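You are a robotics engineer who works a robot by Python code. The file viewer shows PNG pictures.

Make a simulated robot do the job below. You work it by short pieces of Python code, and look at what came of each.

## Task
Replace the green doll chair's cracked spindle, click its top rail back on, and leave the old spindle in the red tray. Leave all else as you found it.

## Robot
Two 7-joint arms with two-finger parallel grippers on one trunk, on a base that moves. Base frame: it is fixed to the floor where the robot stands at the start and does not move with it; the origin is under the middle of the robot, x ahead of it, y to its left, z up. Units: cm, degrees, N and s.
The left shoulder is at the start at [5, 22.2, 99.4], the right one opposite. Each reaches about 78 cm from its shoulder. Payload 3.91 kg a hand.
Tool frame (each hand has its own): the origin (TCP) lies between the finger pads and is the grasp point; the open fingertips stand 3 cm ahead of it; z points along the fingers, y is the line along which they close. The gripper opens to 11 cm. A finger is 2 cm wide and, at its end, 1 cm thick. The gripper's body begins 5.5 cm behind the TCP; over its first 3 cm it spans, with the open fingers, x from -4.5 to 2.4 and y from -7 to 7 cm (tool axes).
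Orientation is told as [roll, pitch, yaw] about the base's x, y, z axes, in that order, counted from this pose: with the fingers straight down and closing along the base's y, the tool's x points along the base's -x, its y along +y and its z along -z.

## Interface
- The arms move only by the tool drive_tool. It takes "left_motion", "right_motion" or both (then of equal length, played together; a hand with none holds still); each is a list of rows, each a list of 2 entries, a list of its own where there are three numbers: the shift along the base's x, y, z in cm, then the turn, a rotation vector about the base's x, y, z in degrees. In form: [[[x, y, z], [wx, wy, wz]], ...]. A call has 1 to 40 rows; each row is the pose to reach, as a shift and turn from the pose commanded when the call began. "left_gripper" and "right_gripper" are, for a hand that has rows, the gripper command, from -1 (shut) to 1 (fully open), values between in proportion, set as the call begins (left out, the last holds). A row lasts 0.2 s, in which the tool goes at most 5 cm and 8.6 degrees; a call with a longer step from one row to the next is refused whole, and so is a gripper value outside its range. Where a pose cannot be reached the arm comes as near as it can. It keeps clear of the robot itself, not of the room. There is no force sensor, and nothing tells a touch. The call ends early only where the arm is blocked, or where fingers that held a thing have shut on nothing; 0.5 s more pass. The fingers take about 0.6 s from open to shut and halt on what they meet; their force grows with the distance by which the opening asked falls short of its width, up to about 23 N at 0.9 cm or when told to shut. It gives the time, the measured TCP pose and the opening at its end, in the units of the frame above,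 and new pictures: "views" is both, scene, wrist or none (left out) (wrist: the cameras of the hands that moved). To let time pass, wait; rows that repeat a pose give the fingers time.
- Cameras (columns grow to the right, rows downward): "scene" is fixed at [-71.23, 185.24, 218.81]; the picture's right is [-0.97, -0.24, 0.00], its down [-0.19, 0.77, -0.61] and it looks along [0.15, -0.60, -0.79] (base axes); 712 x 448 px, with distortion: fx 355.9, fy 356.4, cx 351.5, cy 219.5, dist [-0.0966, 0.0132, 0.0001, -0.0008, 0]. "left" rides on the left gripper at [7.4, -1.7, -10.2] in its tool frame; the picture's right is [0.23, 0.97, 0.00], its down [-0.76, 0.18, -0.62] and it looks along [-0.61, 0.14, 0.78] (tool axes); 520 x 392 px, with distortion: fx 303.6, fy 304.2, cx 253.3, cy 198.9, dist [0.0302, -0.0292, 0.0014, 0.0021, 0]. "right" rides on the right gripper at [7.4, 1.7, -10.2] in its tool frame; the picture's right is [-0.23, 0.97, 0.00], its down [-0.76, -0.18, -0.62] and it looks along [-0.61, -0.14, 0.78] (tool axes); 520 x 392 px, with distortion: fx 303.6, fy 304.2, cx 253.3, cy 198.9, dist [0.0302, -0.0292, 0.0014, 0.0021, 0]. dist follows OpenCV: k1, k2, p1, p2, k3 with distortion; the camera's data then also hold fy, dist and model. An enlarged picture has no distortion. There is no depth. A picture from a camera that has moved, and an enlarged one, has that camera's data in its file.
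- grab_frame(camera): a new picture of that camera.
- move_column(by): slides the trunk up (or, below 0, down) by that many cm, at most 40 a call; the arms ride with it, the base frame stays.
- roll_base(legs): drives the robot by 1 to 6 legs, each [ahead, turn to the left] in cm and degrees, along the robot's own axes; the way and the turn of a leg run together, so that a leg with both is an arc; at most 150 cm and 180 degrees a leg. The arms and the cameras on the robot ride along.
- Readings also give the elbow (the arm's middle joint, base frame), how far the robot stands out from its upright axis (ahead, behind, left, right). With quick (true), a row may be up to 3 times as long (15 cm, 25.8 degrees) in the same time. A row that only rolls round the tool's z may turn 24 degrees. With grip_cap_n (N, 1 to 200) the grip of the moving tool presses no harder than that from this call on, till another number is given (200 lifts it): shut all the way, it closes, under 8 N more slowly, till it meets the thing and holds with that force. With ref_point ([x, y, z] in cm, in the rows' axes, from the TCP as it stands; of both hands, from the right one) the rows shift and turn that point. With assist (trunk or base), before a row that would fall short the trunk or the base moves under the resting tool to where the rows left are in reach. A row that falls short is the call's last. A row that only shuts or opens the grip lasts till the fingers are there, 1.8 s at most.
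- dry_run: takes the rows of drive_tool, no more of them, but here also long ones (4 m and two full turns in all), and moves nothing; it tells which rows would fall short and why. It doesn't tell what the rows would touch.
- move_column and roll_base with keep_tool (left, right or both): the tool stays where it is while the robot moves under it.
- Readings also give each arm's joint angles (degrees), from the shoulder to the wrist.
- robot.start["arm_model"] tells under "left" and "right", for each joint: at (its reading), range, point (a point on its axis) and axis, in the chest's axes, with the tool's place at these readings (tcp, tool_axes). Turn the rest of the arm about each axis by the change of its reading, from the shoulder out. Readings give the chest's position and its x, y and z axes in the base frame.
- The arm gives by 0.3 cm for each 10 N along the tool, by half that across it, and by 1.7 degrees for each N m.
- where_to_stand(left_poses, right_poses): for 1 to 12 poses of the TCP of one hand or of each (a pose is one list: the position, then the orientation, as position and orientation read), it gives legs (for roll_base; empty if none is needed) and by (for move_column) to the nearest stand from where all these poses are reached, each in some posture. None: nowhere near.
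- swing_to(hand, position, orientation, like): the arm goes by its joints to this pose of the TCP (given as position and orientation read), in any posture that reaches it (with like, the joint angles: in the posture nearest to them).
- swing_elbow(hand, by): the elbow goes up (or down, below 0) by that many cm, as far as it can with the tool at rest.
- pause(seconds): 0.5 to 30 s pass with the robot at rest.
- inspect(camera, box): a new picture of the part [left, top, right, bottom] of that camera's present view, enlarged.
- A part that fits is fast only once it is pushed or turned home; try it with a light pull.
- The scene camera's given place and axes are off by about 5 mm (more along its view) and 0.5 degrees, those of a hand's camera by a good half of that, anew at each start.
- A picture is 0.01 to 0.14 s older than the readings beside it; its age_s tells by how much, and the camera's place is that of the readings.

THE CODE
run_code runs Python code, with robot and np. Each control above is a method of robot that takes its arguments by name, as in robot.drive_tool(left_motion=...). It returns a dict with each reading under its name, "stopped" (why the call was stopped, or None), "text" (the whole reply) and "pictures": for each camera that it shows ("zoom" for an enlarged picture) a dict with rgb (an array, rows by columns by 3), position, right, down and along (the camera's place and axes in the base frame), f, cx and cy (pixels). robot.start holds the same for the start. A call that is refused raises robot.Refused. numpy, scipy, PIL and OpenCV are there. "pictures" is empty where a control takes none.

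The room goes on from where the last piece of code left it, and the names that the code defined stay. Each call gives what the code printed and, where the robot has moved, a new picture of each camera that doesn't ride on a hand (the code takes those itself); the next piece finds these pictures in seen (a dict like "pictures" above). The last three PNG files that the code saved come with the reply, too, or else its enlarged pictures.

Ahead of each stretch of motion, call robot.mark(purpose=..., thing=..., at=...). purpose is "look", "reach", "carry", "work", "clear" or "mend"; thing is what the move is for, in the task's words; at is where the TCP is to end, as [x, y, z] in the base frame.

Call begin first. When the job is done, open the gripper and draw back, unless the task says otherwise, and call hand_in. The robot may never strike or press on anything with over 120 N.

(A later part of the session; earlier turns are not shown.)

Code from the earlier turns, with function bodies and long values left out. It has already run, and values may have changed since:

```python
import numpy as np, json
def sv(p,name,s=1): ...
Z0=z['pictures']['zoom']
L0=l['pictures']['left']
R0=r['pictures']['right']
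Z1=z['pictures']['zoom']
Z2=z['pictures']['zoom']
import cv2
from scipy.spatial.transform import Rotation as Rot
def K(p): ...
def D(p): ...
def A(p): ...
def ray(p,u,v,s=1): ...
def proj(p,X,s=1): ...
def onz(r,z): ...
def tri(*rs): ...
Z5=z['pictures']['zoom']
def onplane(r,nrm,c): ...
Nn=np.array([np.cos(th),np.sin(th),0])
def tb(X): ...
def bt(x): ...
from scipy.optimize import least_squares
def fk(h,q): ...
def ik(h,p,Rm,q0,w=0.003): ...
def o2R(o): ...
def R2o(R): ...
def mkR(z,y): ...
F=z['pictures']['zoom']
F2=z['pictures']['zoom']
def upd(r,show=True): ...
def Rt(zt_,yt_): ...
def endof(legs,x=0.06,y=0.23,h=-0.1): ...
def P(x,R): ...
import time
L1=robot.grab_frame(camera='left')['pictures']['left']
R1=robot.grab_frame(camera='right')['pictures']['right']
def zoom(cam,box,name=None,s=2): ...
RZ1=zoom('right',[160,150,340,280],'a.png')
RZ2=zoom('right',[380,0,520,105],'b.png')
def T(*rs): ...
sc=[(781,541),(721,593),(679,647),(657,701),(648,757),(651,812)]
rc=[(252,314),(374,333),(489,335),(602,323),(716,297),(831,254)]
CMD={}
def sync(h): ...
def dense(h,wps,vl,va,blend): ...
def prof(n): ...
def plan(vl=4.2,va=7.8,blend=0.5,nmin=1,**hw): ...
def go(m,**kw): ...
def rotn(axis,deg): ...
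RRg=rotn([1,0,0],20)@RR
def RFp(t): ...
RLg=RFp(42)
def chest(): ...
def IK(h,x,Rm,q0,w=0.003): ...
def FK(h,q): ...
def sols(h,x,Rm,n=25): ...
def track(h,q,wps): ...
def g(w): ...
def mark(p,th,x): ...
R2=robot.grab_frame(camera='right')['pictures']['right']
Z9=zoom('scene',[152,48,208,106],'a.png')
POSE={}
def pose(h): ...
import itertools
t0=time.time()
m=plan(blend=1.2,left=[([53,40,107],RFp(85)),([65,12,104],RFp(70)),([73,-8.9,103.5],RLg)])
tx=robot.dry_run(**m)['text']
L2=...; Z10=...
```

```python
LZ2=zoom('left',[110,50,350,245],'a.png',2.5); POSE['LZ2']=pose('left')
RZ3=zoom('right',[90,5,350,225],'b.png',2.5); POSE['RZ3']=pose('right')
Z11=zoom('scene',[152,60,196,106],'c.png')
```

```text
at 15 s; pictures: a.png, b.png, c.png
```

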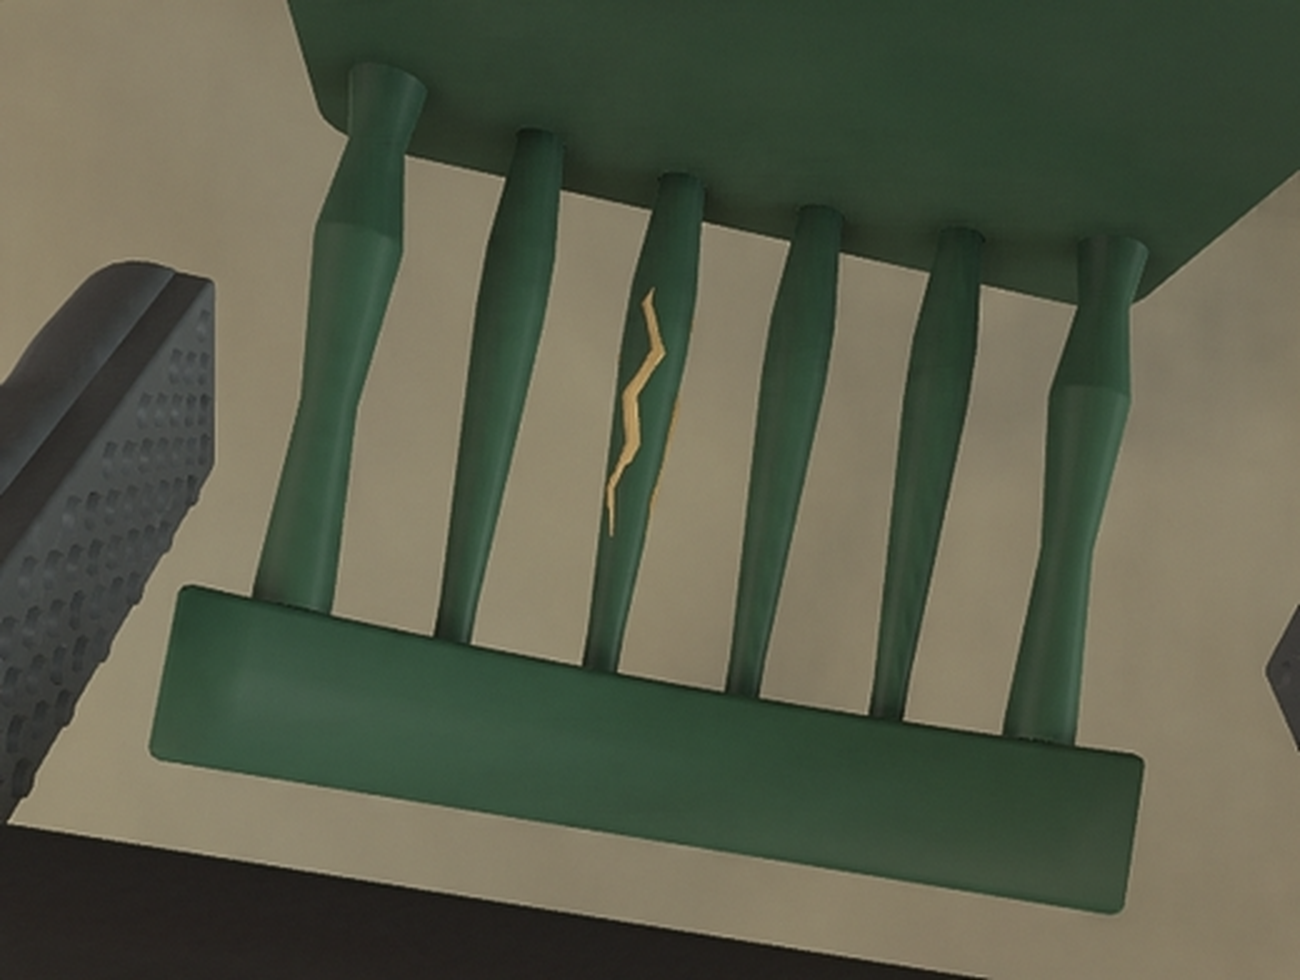

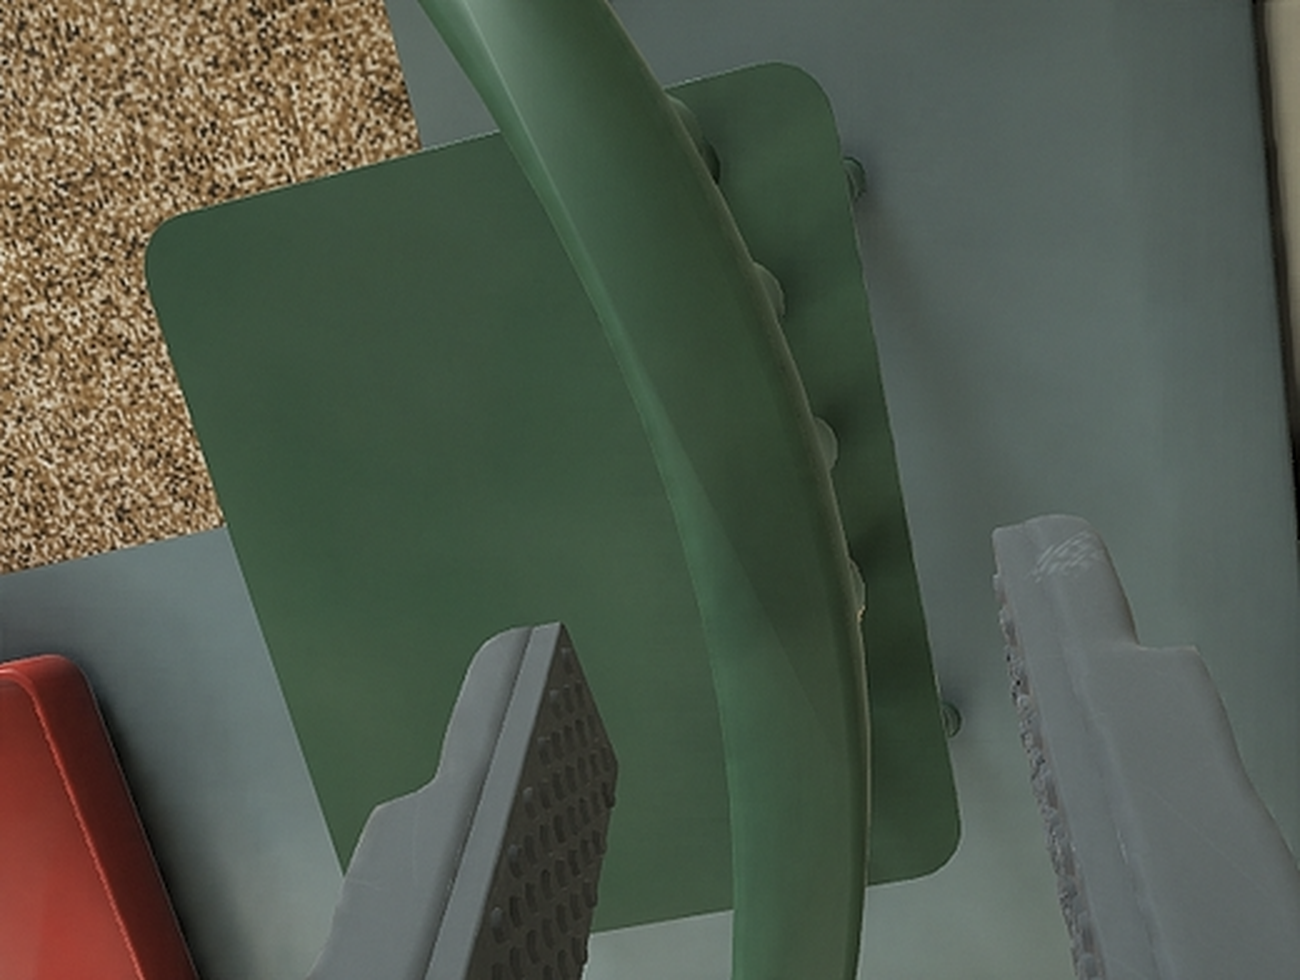

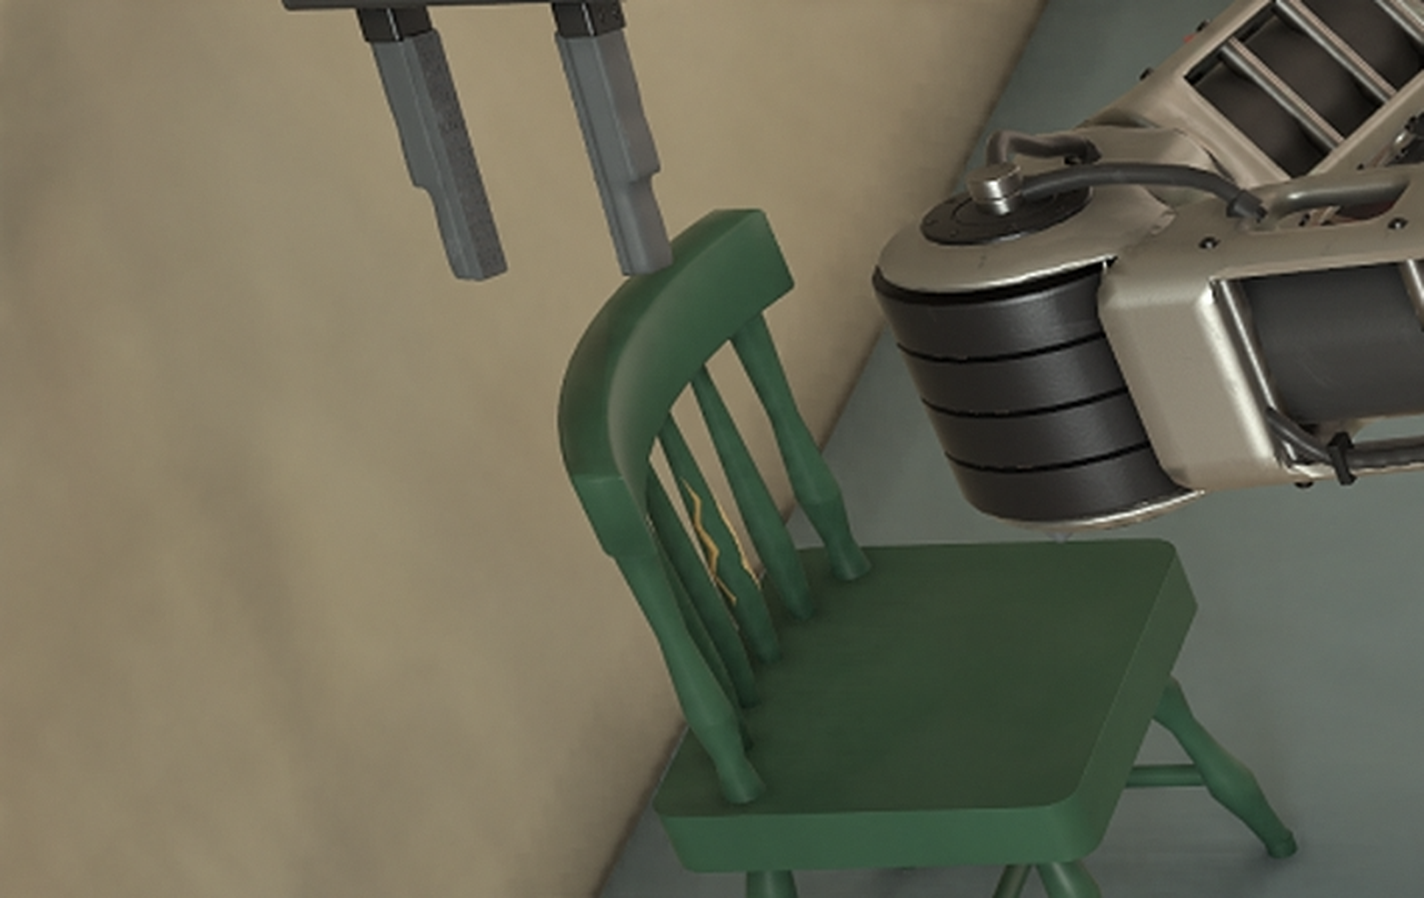

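```python
st=robot.start
POSE['L0']=(np.array(st['left_position']),o2R(st['left_orientation'])); POSE['R0']=(np.array(st['right_position']),o2R(st['right_orientation']))
# pictures: name -> (pic, camera, shot id, scale)
PIC=dict(Z0=(Z0,'s',None,1),Z1=(Z1,'s',None,2),Z2=(Z2,'s',None,2),Z5=(Z5,'s',None,2),Z9=(Z9,'s',None,2),Z10=(Z10,'s',None,2),Z11=(Z11,'s',None,2),
 L0=(L0,'l','l0',2),F=(F,'l',None,2),F2=(F2,'l',None,2),L1=(L1,'l','l1',2),L2=(L2,'l','l2',2),LZ2=(LZ2,'l','l2',2.5),
 R0=(R0,'r','r0',2),R0f=(R0,'r',None,2),R1=(R1,'r','r1',2),RZ1=(RZ1,'r','r1',2),RZ2=(RZ2,'r','r1',2),R2=(R2,'r','r2',2),RZ3=(RZ3,'r','r3',2.5),RZ3f=(RZ3,'r',None,2.5))
OBS={}
lc=[(388,82),(540,139),(681,183),(822,216),(962,238),(1113,250)]
for i in range(6): OBS['b%d'%i]=[('Z5',sc[i]),('RZ1',rc[i]),('LZ2',lc[i])]
OBS.update(rRb=[('Z5',(715,198)),('RZ1',(92,585)),('LZ2',(181,584))],rRt=[('Z5',(674,105)),('RZ1',(61,704)),('LZ2',(147,758))],
 rLb=[('RZ1',(982,503)),('LZ2',(1146,757))],rLt=[('Z5',(503,431)),('LZ2',(1122,916))],
 c1=[('LZ2',(660,353)),('RZ1',(486,417))],c2=[('LZ2',(630,398)),('RZ1',(466,453))],c3=[('LZ2',(611,535)),('RZ1',(468,541))],
 sFL=[('RZ3',(134,224)),('R1',(627,219)),('Z5',(1048,829)),('L2',(835,68))],sBL=[('RZ3',(823,52)),('Z5',(533,842))],sFR=[('R1',(338,255)),('Z5',(1180,505))],
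 tip=[('Z2',(507,176)),('RZ2',(833,679)),('L1',(336,338))],hole=[('Z2',(672,541)),('RZ2',(436,451)),('L1',(365,260))],
 k1=[('Z2',(461,565)),('RZ2',(776,363))],k2=[('Z2',(650,671)),('RZ2',(776,363)),('L1',(440,266))],k3=[('Z2',(884,518)),('RZ2',(475,97)),('L1',(372,188))],k4=[('Z2',(696,416)),('RZ2',(112,534)),('L1',(294,246))],
 m1=[('Z2',(806,113)),('R1',(523,197)),('L1',(68,190))],m2=[('Z10',(1329,727)),('R0',(756,104))],m3=[('Z0',(450,408)),('L0',(909,169))],m4=[('Z0',(257,413)),('L1',(609,348))])
OBS['k1']=[('Z2',(461,565)),('RZ2',(404,746)),('L1',(365,318))]
FIX=[('F','L0',(1,-5.5),(829,112)),('F','L0',(-1,-5.5),(829,328)),('F2','L0',(1,5.5),(239,74)),('F2','L0',(-1,5.5),(146,243)),
 ('R0f','R0',(1,-5.5),(274,317)),('R0f','R0',(-1,-5.5),(307,377)),('R0f','R0',(1,5.5),(742,216)),('R0f','R0',(-1,5.5),(742,288)),
 ('RZ3f','RZ3',(1,-2.22),(562,622)),('RZ3f','RZ3',(-1,-2.22),(619,768)),('RZ3f','RZ3',(1,2.22),(993,528)),
 ('Z11','RZ3',(1,2.22),(486,278)),('Z11','RZ3',(-1,2.22),(508,269)),('Z11','RZ3',(1,-2.22),(623,275)),('Z9','L1',(1,-5.5),(1047,579)),('Z9','L1',(-1,-5.5),(1001,581))]
def corr(p,c):
    q=dict(p); Am=Rot.from_matrix(A(p)).as_matrix(); q['position']=np.array(p['position'])+Am.T@c[:3]
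    An=Rot.from_rotvec(np.radians(c[3:])).as_matrix()@Am; q['right'],q['down'],q['along']=An; return q
shots=sorted({v[2] for v in PIC.values() if v[2]}); names=list(OBS)
X0=np.array([tri(*[ray(PIC[p][0],*uv,PIC[p][3]) for p,uv in OBS[n]])[0] for n in names])
def unpack(x):
    cam=dict(zip('slr',x[:18].reshape(3,6))); k=18; sh=dict(zip(shots,x[k:k+6*len(shots)].reshape(-1,6))); k+=6*len(shots)
    return cam,sh,x[k:k+3],x[k+3:].reshape(-1,3)
def res(x,verbose=False):
    cam,sh,fg,X=unpack(x); out=[]
    PP={k:corr(v[0],cam[v[1]]+(sh[v[2]] if v[2] else 0)) for k,v in PIC.items()}
    def e(p,Xw,uv,sg):
        d=(proj(PP[p],Xw,PIC[p][3])[0]-uv)/PIC[p][3]/PP[p]['f']*((Xw-PP[p]['position'])@PP[p]['along']); return d/sg,d
    for n,Xw in zip(names,X):
        for p,uv in OBS[n]:
            a,d=e(p,Xw,uv,0.2 if p in('Z0','L0','R0') else 0.1 if p in('L1','R1','L2','Z10') else 0.05); out+=list(a)
            if verbose and np.abs(d).max()>0.12: print(n,p,d)
    for p,ps,(fx,fy),uv in FIX:
        Xw=POSE[ps][0]+POSE[ps][1]@np.array([fx*(1+fg[0]),fy+np.sign(fy)*fg[1],3+fg[2]])
        a,d=e(p,Xw,uv,0.08 if p[0]=='Z' else 0.03); out+=list(a)
        if verbose: print('fix',p,d)
    out+=list(cam['s']/[.5,.5,1,.5,.5,.5])+list(cam['l']/.3)+list(cam['r']/.3)+list(fg/0.07)
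    for s_ in shots: out+=list(sh[s_]/[.05,.05,.05,.15,.15,.15])
    return np.array(out)
sol=least_squares(res,np.r_[np.zeros(18+6*len(shots)+3),X0.ravel()],loss='soft_l1')
CAM,sh,fg,X=unpack(sol.x); res(sol.x,True); print(CAM,fg,sh)
PT={n:tb(x) for n,x in zip(names,X)}
for n in names: print(n,PT[n])
```

```text
hole L1 [ 0.2  -0.08]
k2 L1 [-0.21  0.38]
k3 L1 [-0.04  0.14]
k4 L1 [0.15 0.01]
m1 R1 [-0.01 -0.15]
m1 L1 [-0.01 -0.16]
fix F [-0.    0.01]
fix F [-0.01 -0.02]
fix F2 [-0.01  0.01]
fix F2 [0.02 0.01]
fix R0f [ 0.01 -0.1 ]
fix R0f [ 0.02 -0.06]
fix R0f [ 0.02 -0.08]
fix R0f [-0.    0.02]
fix RZ3f [0.01 0.03]
fix RZ3f [-0.02  0.02]
fix RZ3f [-0.05  0.08]
fix Z11 [-0.03  0.02]
fix Z11 [ 0.05 -0.  ]
fix Z11 [-0.   -0.02]
fix Z9 [ 0.21 -0.03]
fix Z9 [-0.    0.05]
{'s': array([ 0.37, -0.02,  0.66,  0.04,  0.13, -0.34]), 'l': array([-0.21,  0.34, -0.22,  0.02, -0.08, -0.26]), 'r': array([ 0.06, -0.01,  0.39,  0.19, -0.16,  0.11])} [-0.04  0.07 -0.02] {'l0': array([-0.  , -0.01, -0.  , -0.04, -0.  ,  0.03]), 'l1': array([-0.  ,  0.02,  0.01,  0.14,  0.03, -0.09]), 'l2': array([ 0.02, -0.01,  0.  , -0.09, -0.15,  0.04]), 'r0': array([ 0.,  0.,  0.,  0., -0., -0.]), 'r1': array([-0.01, -0.03, -0.01, -0.07,  0.02,  0.07]), 'r2': array([ 0., -0., -0.,  0., -0.,  0.]), 'r3': array([-0.01,  0.02,  0.  ,  0.14,  0.02,  0.08])}
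b0 [ 88.32 -15.66  92.5 ]
b1 [ 89.36 -12.89  92.48]
b2 [ 89.86 -10.11  92.48]
b3 [89.77 -7.28 92.52]
b4 [89.33 -4.49 92.48]
b5 [88.48 -1.69 92.44]
rRb [ 86.73 -17.16 102.39]
rRt [ 86.73 -17.14 105.26]
rLb [ 86.99  -0.11 102.29]
rLt [ 86.92  -0.13 105.19]
c1 [89.17 -9.98 96.11]
c2 [ 89.34 -10.41  97.04]
c3 [ 89.4  -10.3   99.68]
sFL [76.91 -0.2  92.4 ]
sBL [91.49 -0.37 92.46]
sFR [ 76.86 -17.06  92.42]
tip [76.63 17.59 94.52]
hole [76.65 17.6  82.87]
k1 [82.18 18.3  82.83]
k2 [75.92 23.18 82.86]
k3 [71.03 16.94 82.86]
k4 [77.31 12.04 82.83]
m1 [79.43 -6.19 79.95]
m2 [45.58 -5.61 79.92]
m3 [46.05 41.12 79.91]
m4 [80.22 40.7  80.04]
at 15 s; pictures: none, as the robot has not moved
```

```python
def C(p,cam): return corr(p,CAM[cam[0]])
p=C(RZ3,'r')
for z_ in (105.25,104.8):
    fr=np.array([tb(onz(ray(p,*uv,2.5),z_)) for uv in [(420,2),(499,131),(598,315),(660,470),(700,610),(730,790),(733,908)]])
    bk=np.array([tb(onz(ray(p,*uv,2.5),z_)) for uv in [(606,2),(662,90),(748,262),(808,420),(850,600),(864,750),(864,885)]])
    for e in (fr,bk):
        c=np.polyfit(e[:,1],e[:,0],2); t0_=-c[1]/2/c[0]; print(z_,'apex t',t0_.round(2),'n',np.polyval(c,t0_).round(2),'R',(-1/2/c[0]).round(1),'slope at -8.67',np.degrees(2*c[0]*-8.67+c[1]).round(1),(e[:,0]-np.polyval(c,e[:,1])).round(2))
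print([tb(onz(ray(p,*uv,2.5),92.5)) for uv in [(830,105),(960,820),(148,280),(345,875),(185,213),(765,64),(600,932),(920,877)]])
```

```text
105.25 apex t -8.59 n 88.99 R 16.5 slope at -8.67 0.3 [ 0.02 -0.02  0.    0.    0.    0.01 -0.01]
105.25 apex t -8.37 n 90.86 R 15.2 slope at -8.67 1.1 [-0.01  0.01  0.    0.01 -0.   -0.02  0.01]
104.8 apex t -8.64 n 88.91 R 16.9 slope at -8.67 0.1 [ 0.02 -0.02  0.    0.    0.    0.01 -0.01]
104.8 apex t -8.41 n 90.83 R 15.6 slope at -8.67 0.9 [-0.01  0.01  0.    0.01 -0.   -0.02  0.01]
[array([91.49, -1.21, 92.5 ]), array([ 91.42, -15.95,  92.5 ]), array([76.95, -1.16, 92.5 ]), array([ 76.85, -14.54,  92.5 ]), array([78.18, -0.14, 92.5 ]), array([90.41, -0.24, 92.5 ]), array([ 82.54, -17.09,  92.5 ]), array([ 90.27, -17.13,  92.5 ])]
at 15 s; pictures: none, as the robot has not moved
```

```python
Yw=rotn([0,0,1],-0.4)
RRg2=Yw@RRg; RLg2=Yw@RLg
m=plan(vl=3,right=[([90.03,-8.95,104.75],RRg2)],left=[([82.5,-8.65,97.6],RLg2),([85.0,-8.65,95.75],RLg2)])
tx=robot.dry_run(**m)['text']; print(tx)
if tx.startswith('every'):
    mark('reach','top rail',[89.9,-8.95,104.7])
    r=go(m,left_gripper=g(1.8))
    R3=robot.grab_frame(camera='right')['pictures']['right']; sv(R3,'b.png',2); POSE['R3']=pose('right')
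    L3=robot.grab_frame(camera='left')['pictures']['left']; sv(L3,'c.png',2); POSE['L3']=pose('left')
    Z12=zoom('scene',[158,62,206,118],'a.png')
```

```text
every row is in reach
stopped: None t 17.4
left tb [85.08 -8.62 95.73] o [0.0, -48.0, 16.5] w 1.78 q [79.1, -5.0, -104.1, 72.6, -147.2, 68.2, -88.3] elb [ 61.79  17.63 116.48]
right tb [ 90.03  -8.83 104.63] o [0.0, 20.0, -73.8] w 4.45 q [92.8, 21.3, -96.1, 53.3, -68.5, 75.6, -55.0] elb [ 65.74 -31.08 123.71]
chest [ 29.55  -3.02 122.43] [29.21, 5.82, 22.1]
left cmd [85.   -8.65 95.75] err [ 0.08  0.03 -0.02] rot [-0.  -0.   0.1]
right cmd [ 90.03  -8.95 104.75] err [ 0.    0.12 -0.12] rot [ 0.  -0.  -0.2]
at 17 s; pictures: scene, b.png, c.png, a.png
```

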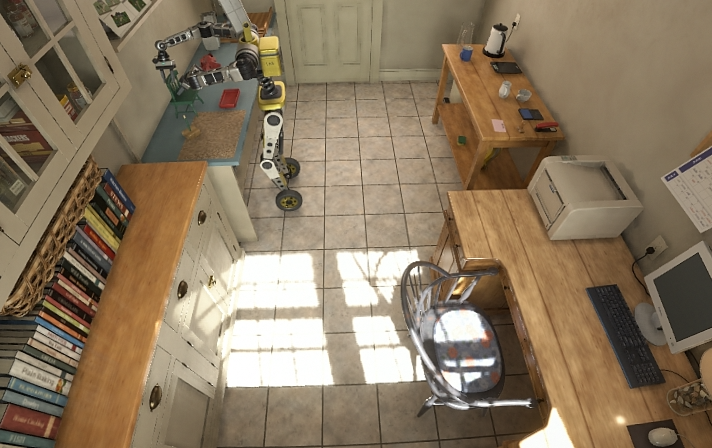

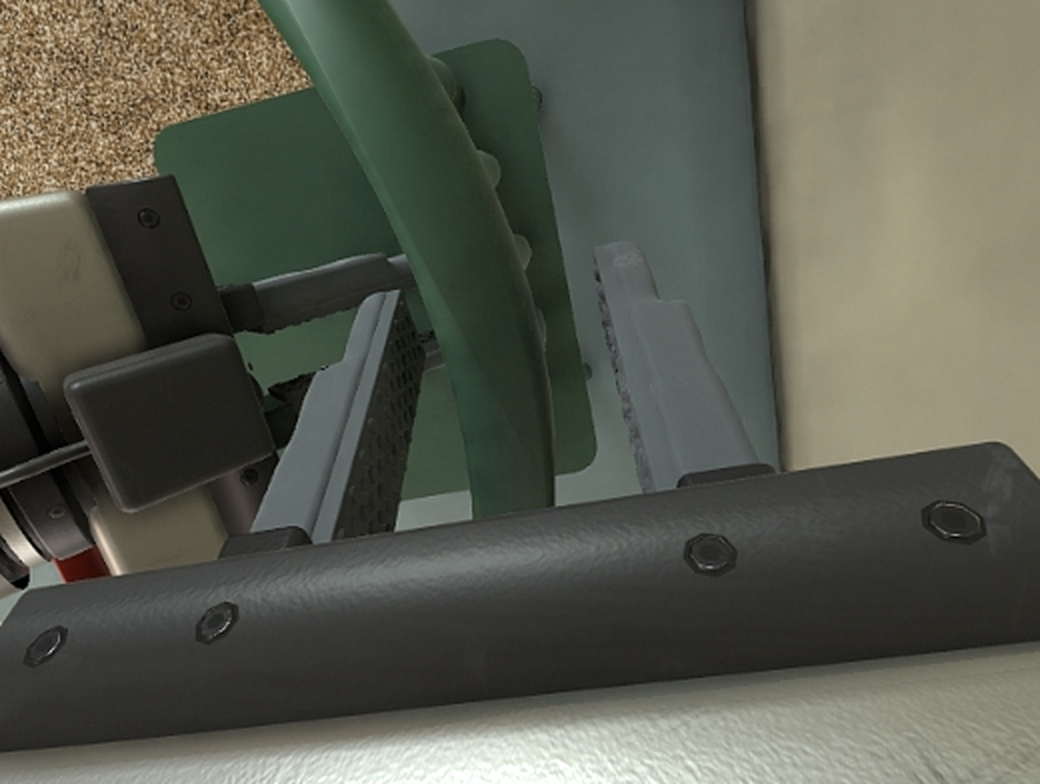

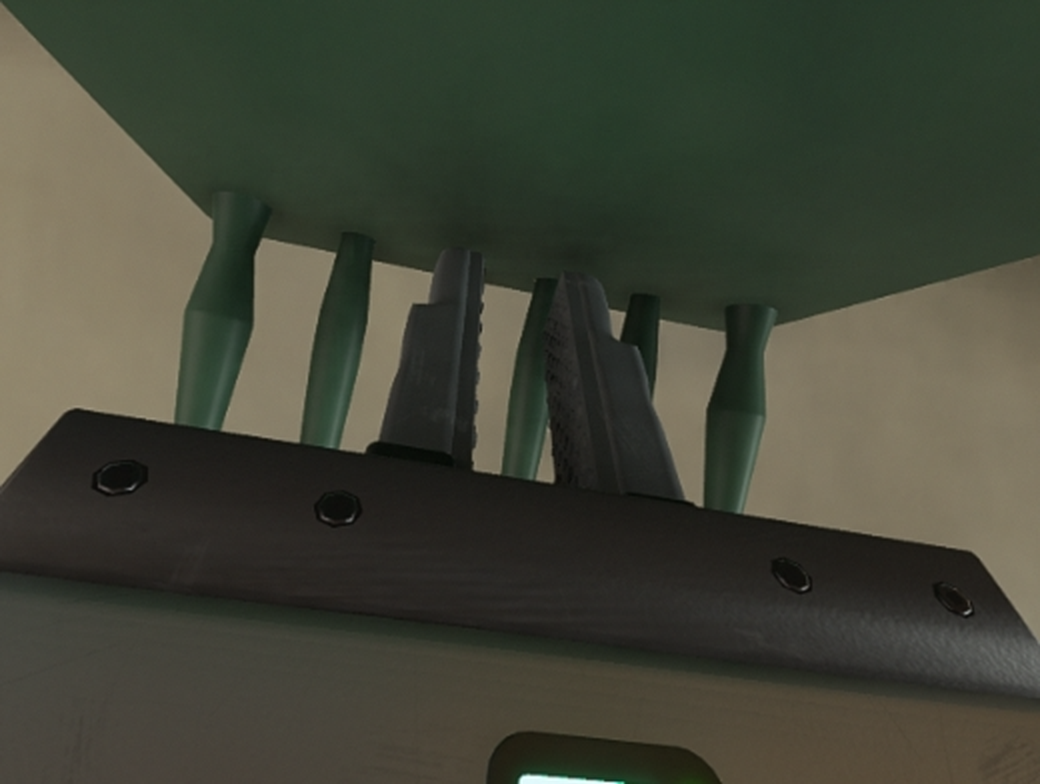

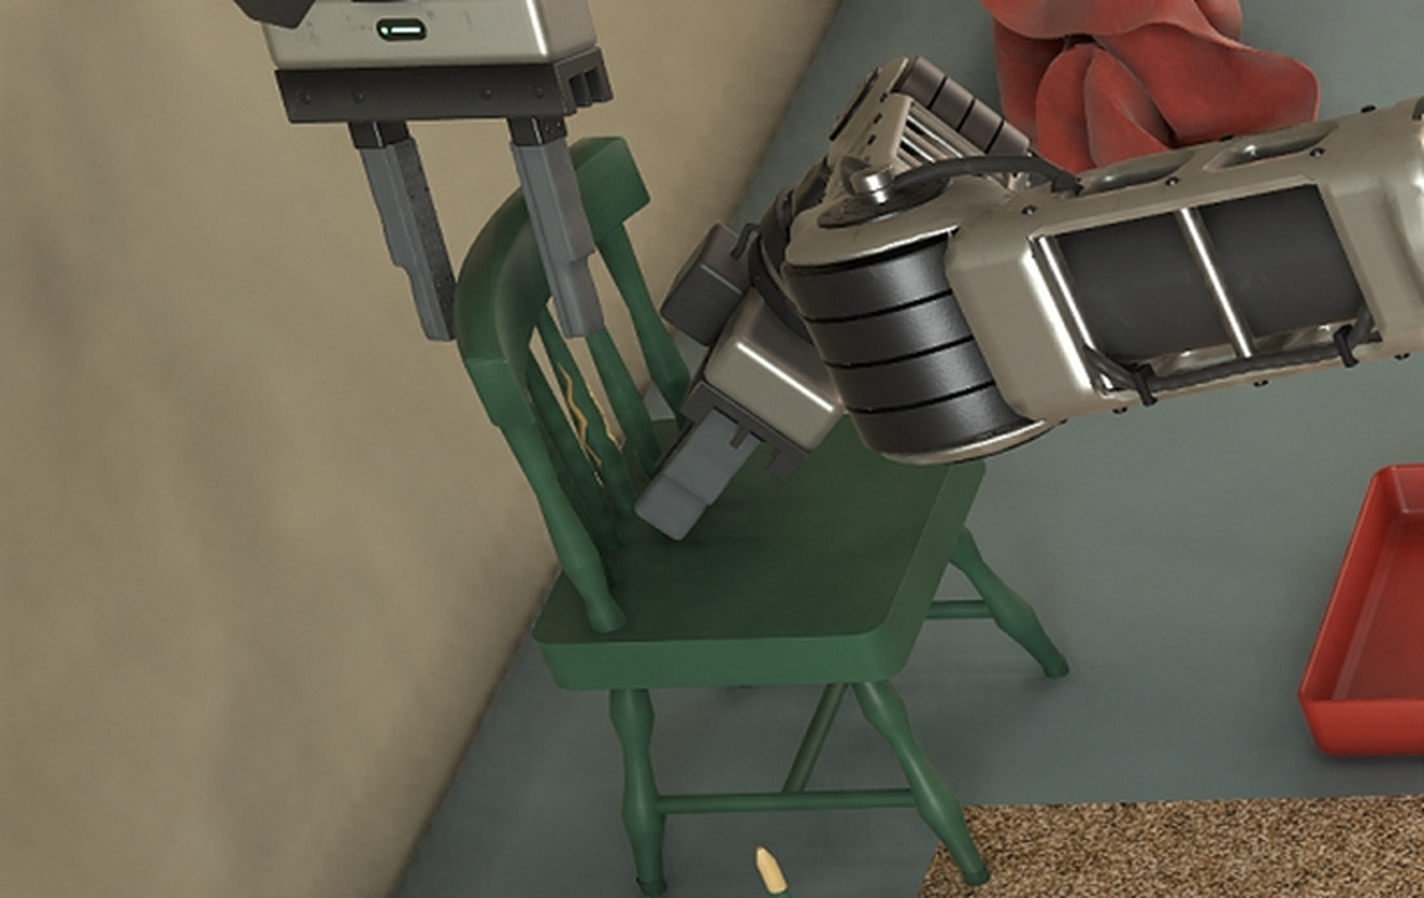

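```python
p=C(R3,'r')
fr=np.array([tb(onz(ray(p,*uv,2),105.2)) for uv in [(258,2),(312,88),(400,250),(440,350),(463,440),(471,510)]])
bk=np.array([tb(onz(ray(p,*uv,2),104.0)) for uv in [(390,2),(425,55),(503,200),(548,380),(554,490)]])
for e in (fr,bk):
    c=np.polyfit(e[:,1],e[:,0],2); print(np.polyval(c,[-9.65,-8.65,-7.65]))
p=C(L3,'l')
for i,uv in ((0,(241,200)),(1,(359,237)),(4,(644,297)),(5,(752,309))):
    print(i,tb(onplane(ray(p,*uv,2),Nn,PT['b%d'%i][0])),PT['b%d'%i])
BOXC=[158,62,206,118]
REF=Z12
def gray(p): return cv2.cvtColor(p['rgb'].astype(np.uint8),cv2.COLOR_RGB2GRAY)
def flow(a,b,pts,s=2,win=25):
    p0=(np.array(pts,np.float32)/s).reshape(-1,1,2)
    def prep(p):
        x=gray(p).astype(np.float32); x=np.log(cv2.GaussianBlur(x,(0,0),1.0)+5); x=x-cv2.GaussianBlur(x,(0,0),6); return np.clip(128+x*250,0,255).astype(np.uint8)
    p1,stt,er=cv2.calcOpticalFlowPyrLK(prep(a),prep(b),p0,None,winSize=(win,win),maxLevel=2)
    return (p1-p0)[:,0]
CP=dict(footBL=(650,880),footFL=(972,872),footFR=(1055,666),seatBL=(545,660),seatFL=(890,670),postL=(555,520),railL=(480,385),railR=(622,145))
def chairshift(name=None):
    z=zoom('scene',BOXC,name); f=flow(REF,z,list(CP.values()))*232/REF['f']
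    print({k:v.round(2).tolist() for k,v in zip(CP,f.astype(float))}); return z
_=chairshift()
```

```text
[88.99 89.01 88.97]
[90.88 90.94 90.92]
0 [ 88.32 -15.89  92.56] [ 88.32 -15.66  92.5 ]
1 [ 89.36 -13.03  92.56] [ 89.36 -12.89  92.48]
4 [89.33 -4.66 92.59] [89.33 -4.49 92.48]
5 [88.48 -1.73 92.54] [88.48 -1.69 92.44]
{'footBL': [-0.0, 0.0], 'footFL': [-0.0, 0.0], 'footFR': [-0.0, 0.0], 'seatBL': [-0.0, 0.01], 'seatFL': [-0.0, -0.0], 'postL': [0.0, 0.0], 'railL': [0.0, 0.01], 'railR': [-0.0, 0.0]}
at 17 s; pictures: 195_zoom.png
```

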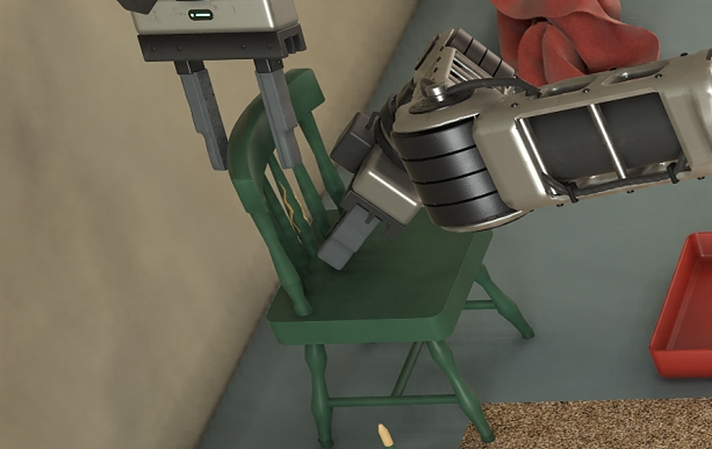

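```python
def here(h): return tb(CMD[h][0])
def rel(h,d): return (here(h)+np.array(d,float),CMD[h][1])
mark('work','top rail',[89.96,-8.95,104.75])
r=go(plan(right=[rel('right',[-0.07,0,0])]),right_gripper=-1)
G_CMD=(CMD['right'][0].copy(),CMD['right'][1].copy()); G_MEAS=pose('right')
_=chairshift()
mark('work','seat of the green doll chair',[85.1,-8.65,94.9])
r=go(plan(nmin=3,left=[rel('left',[0.1,0,-0.85])]))
Z13=chairshift('a.png')
R4=robot.grab_frame(camera='right')['pictures']['right']; sv(R4,'b.png',2); POSE['R4']=pose('right')
L4=robot.grab_frame(camera='left')['pictures']['left']; sv(L4,'c.png',2); POSE['L4']=pose('left')
```

```text
stopped: None t 18.6
left tb [85.07 -8.66 95.74] o [-0.1, -48.0, 16.5] w 1.78 q [79.2, -5.0, -104.1, 72.7, -147.2, 68.2, -88.2] elb [ 61.79  17.63 116.48]
right tb [ 89.87  -8.9  104.74] o [-0.1, 20.0, -73.5] w 1.79 q [92.9, 21.4, -96.1, 53.7, -68.6, 75.8, -54.9] elb [ 65.51 -31.26 123.87]
chest [ 29.57  -3.05 122.42] [29.21, 5.82, 22.1]
right cmd [ 89.96  -8.95 104.75] err [-0.09  0.05 -0.01] rot [0.   0.09 0.13]
{'footBL': [-0.09, -0.03], 'footFL': [-0.06, 0.02], 'footFR': [0.01, 0.02], 'seatBL': [-0.07, -0.03], 'seatFL': [-0.09, 0.02], 'postL': [-0.1, -0.11], 'railL': [-0.09, -0.04], 'railR': [0.05, -0.04]}
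stopped: None t 19.4
left tb [85.17 -8.72 95.17] o [-0.2, -48.3, 16.6] w 1.78 q [78.6, -5.3, -104.5, 72.0, -147.9, 67.7, -87.8] elb [ 61.53  17.58 115.87]
right tb [ 89.88  -8.91 104.73] o [-0.1, 20.0, -73.5] w 1.79 q [92.8, 21.4, -96.0, 53.5, -68.5, 75.8, -55.0] elb [ 65.82 -31.24 123.37]
chest [ 29.55  -3.04 122.44] [29.21, 5.82, 22.1]
left cmd [85.1  -8.65 94.9 ] err [ 0.07 -0.07  0.27] rot [-0.14 -0.3   0.05]
{'footBL': [-0.08, -0.03], 'footFL': [-0.06, 0.02], 'footFR': [0.01, 0.04], 'seatBL': [-0.06, -0.03], 'seatFL': [-0.09, 0.02], 'postL': [-0.1, -0.1], 'railL': [-0.08, -0.04], 'railR': [0.05, -0.03]}
at 19 s; pictures: scene, a.png, b.png, c.png
```

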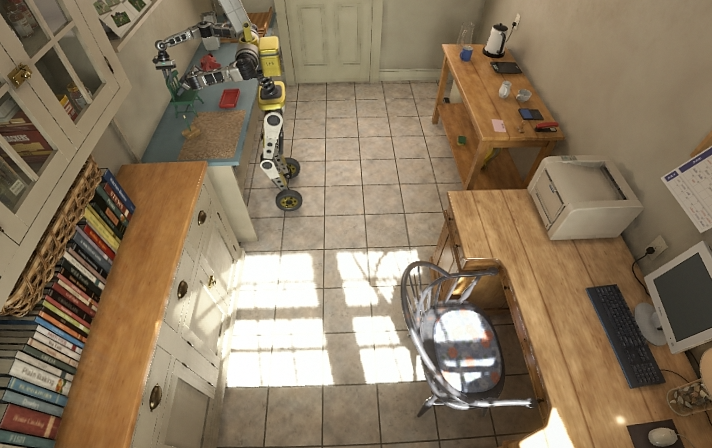

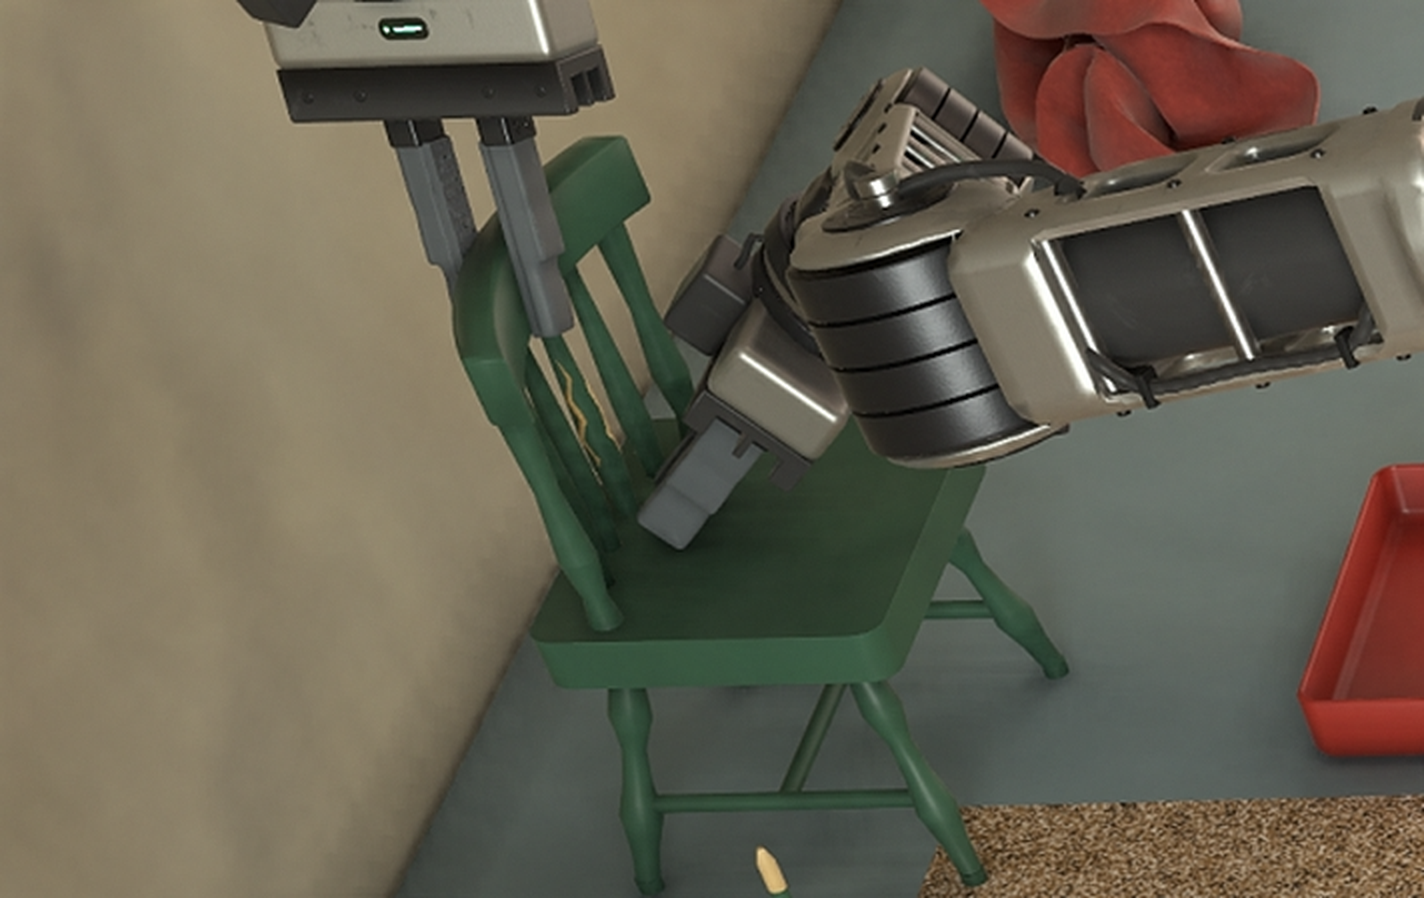

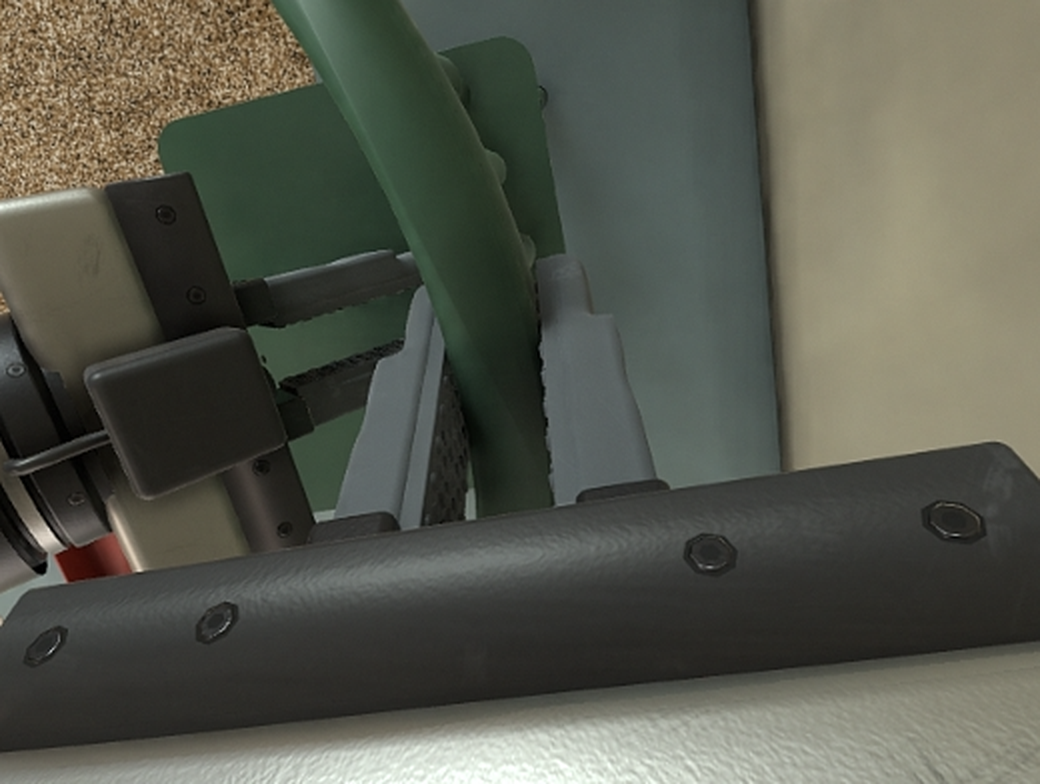

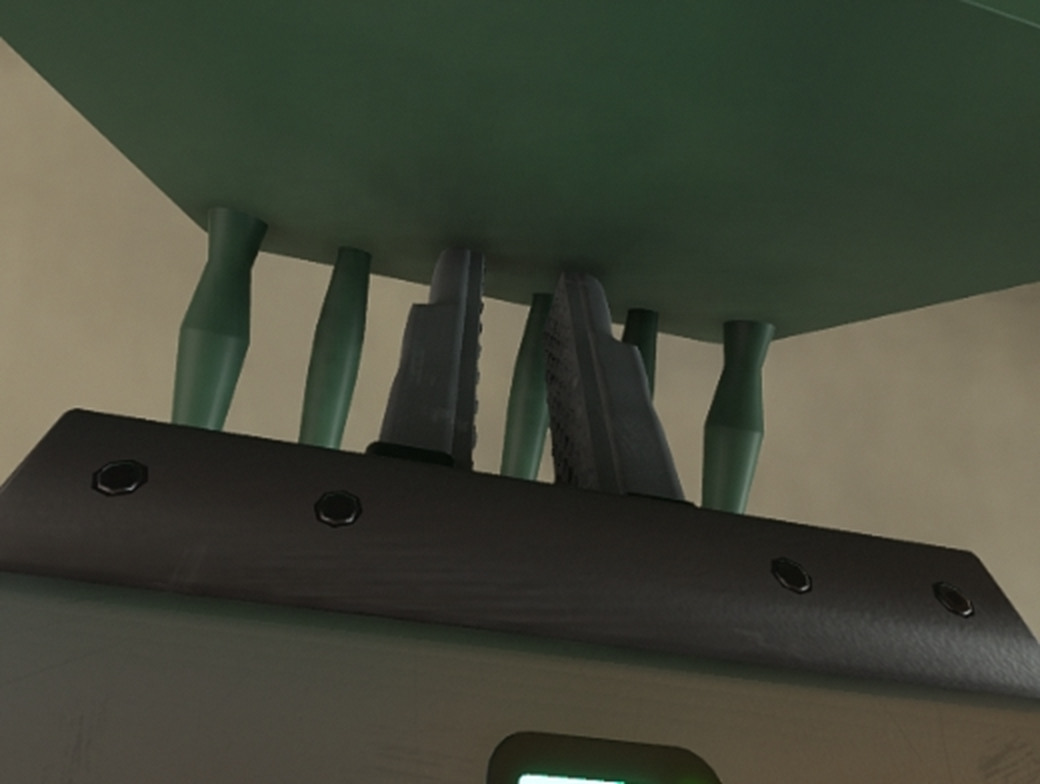

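```python
REF0=REF; REF=Z13; G_MEAS=pose('right')
RREF=zoom('right',[70,0,330,196]); 
mark('work','top rail',[89.96,-8.95,105.75])
r=go(plan(nmin=5,right=[rel('right',[0,0,1.0])],left=[rel('left',[0.03,0,-0.15])]))
Z14=chairshift('a.png')
R5=robot.grab_frame(camera='right')['pictures']['right']; sv(R5,'b.png',2)
L5=robot.grab_frame(camera='left')['pictures']['left']; sv(L5,'c.png',2)
```

```text
stopped: None t 20.7
left tb [85.15 -8.68 95.15] o [-0.1, -48.6, 16.6] w 1.78 q [78.5, -5.2, -104.6, 72.0, -148.3, 67.6, -87.6] elb [ 61.53  17.58 115.87]
right tb [ 89.83  -8.83 105.84] o [0.0, 20.1, -73.5] w 1.78 q [93.9, 21.6, -95.7, 54.1, -68.4, 76.5, -54.3] elb [ 65.63 -31.44 123.86]
chest [ 29.5   -3.03 122.43] [29.21, 5.82, 22.1]
left cmd [85.13 -8.65 94.75] err [ 0.02 -0.03  0.4 ] rot [-0.07 -0.6   0.13]
right cmd [ 89.96  -8.95 105.75] err [-0.13  0.12  0.09] rot [ 0.1 -0.   0.1]
{'footBL': [0.06, 0.04], 'footFL': [0.03, 0.01], 'footFR': [0.05, 0.02], 'seatBL': [0.05, 0.03], 'seatFL': [0.05, 0.02], 'postL': [0.04, 0.01], 'railL': [-0.46, -1.13], 'railR': [-0.4, -1.07]}
at 21 s; pictures: scene, a.png, b.png, c.png
```

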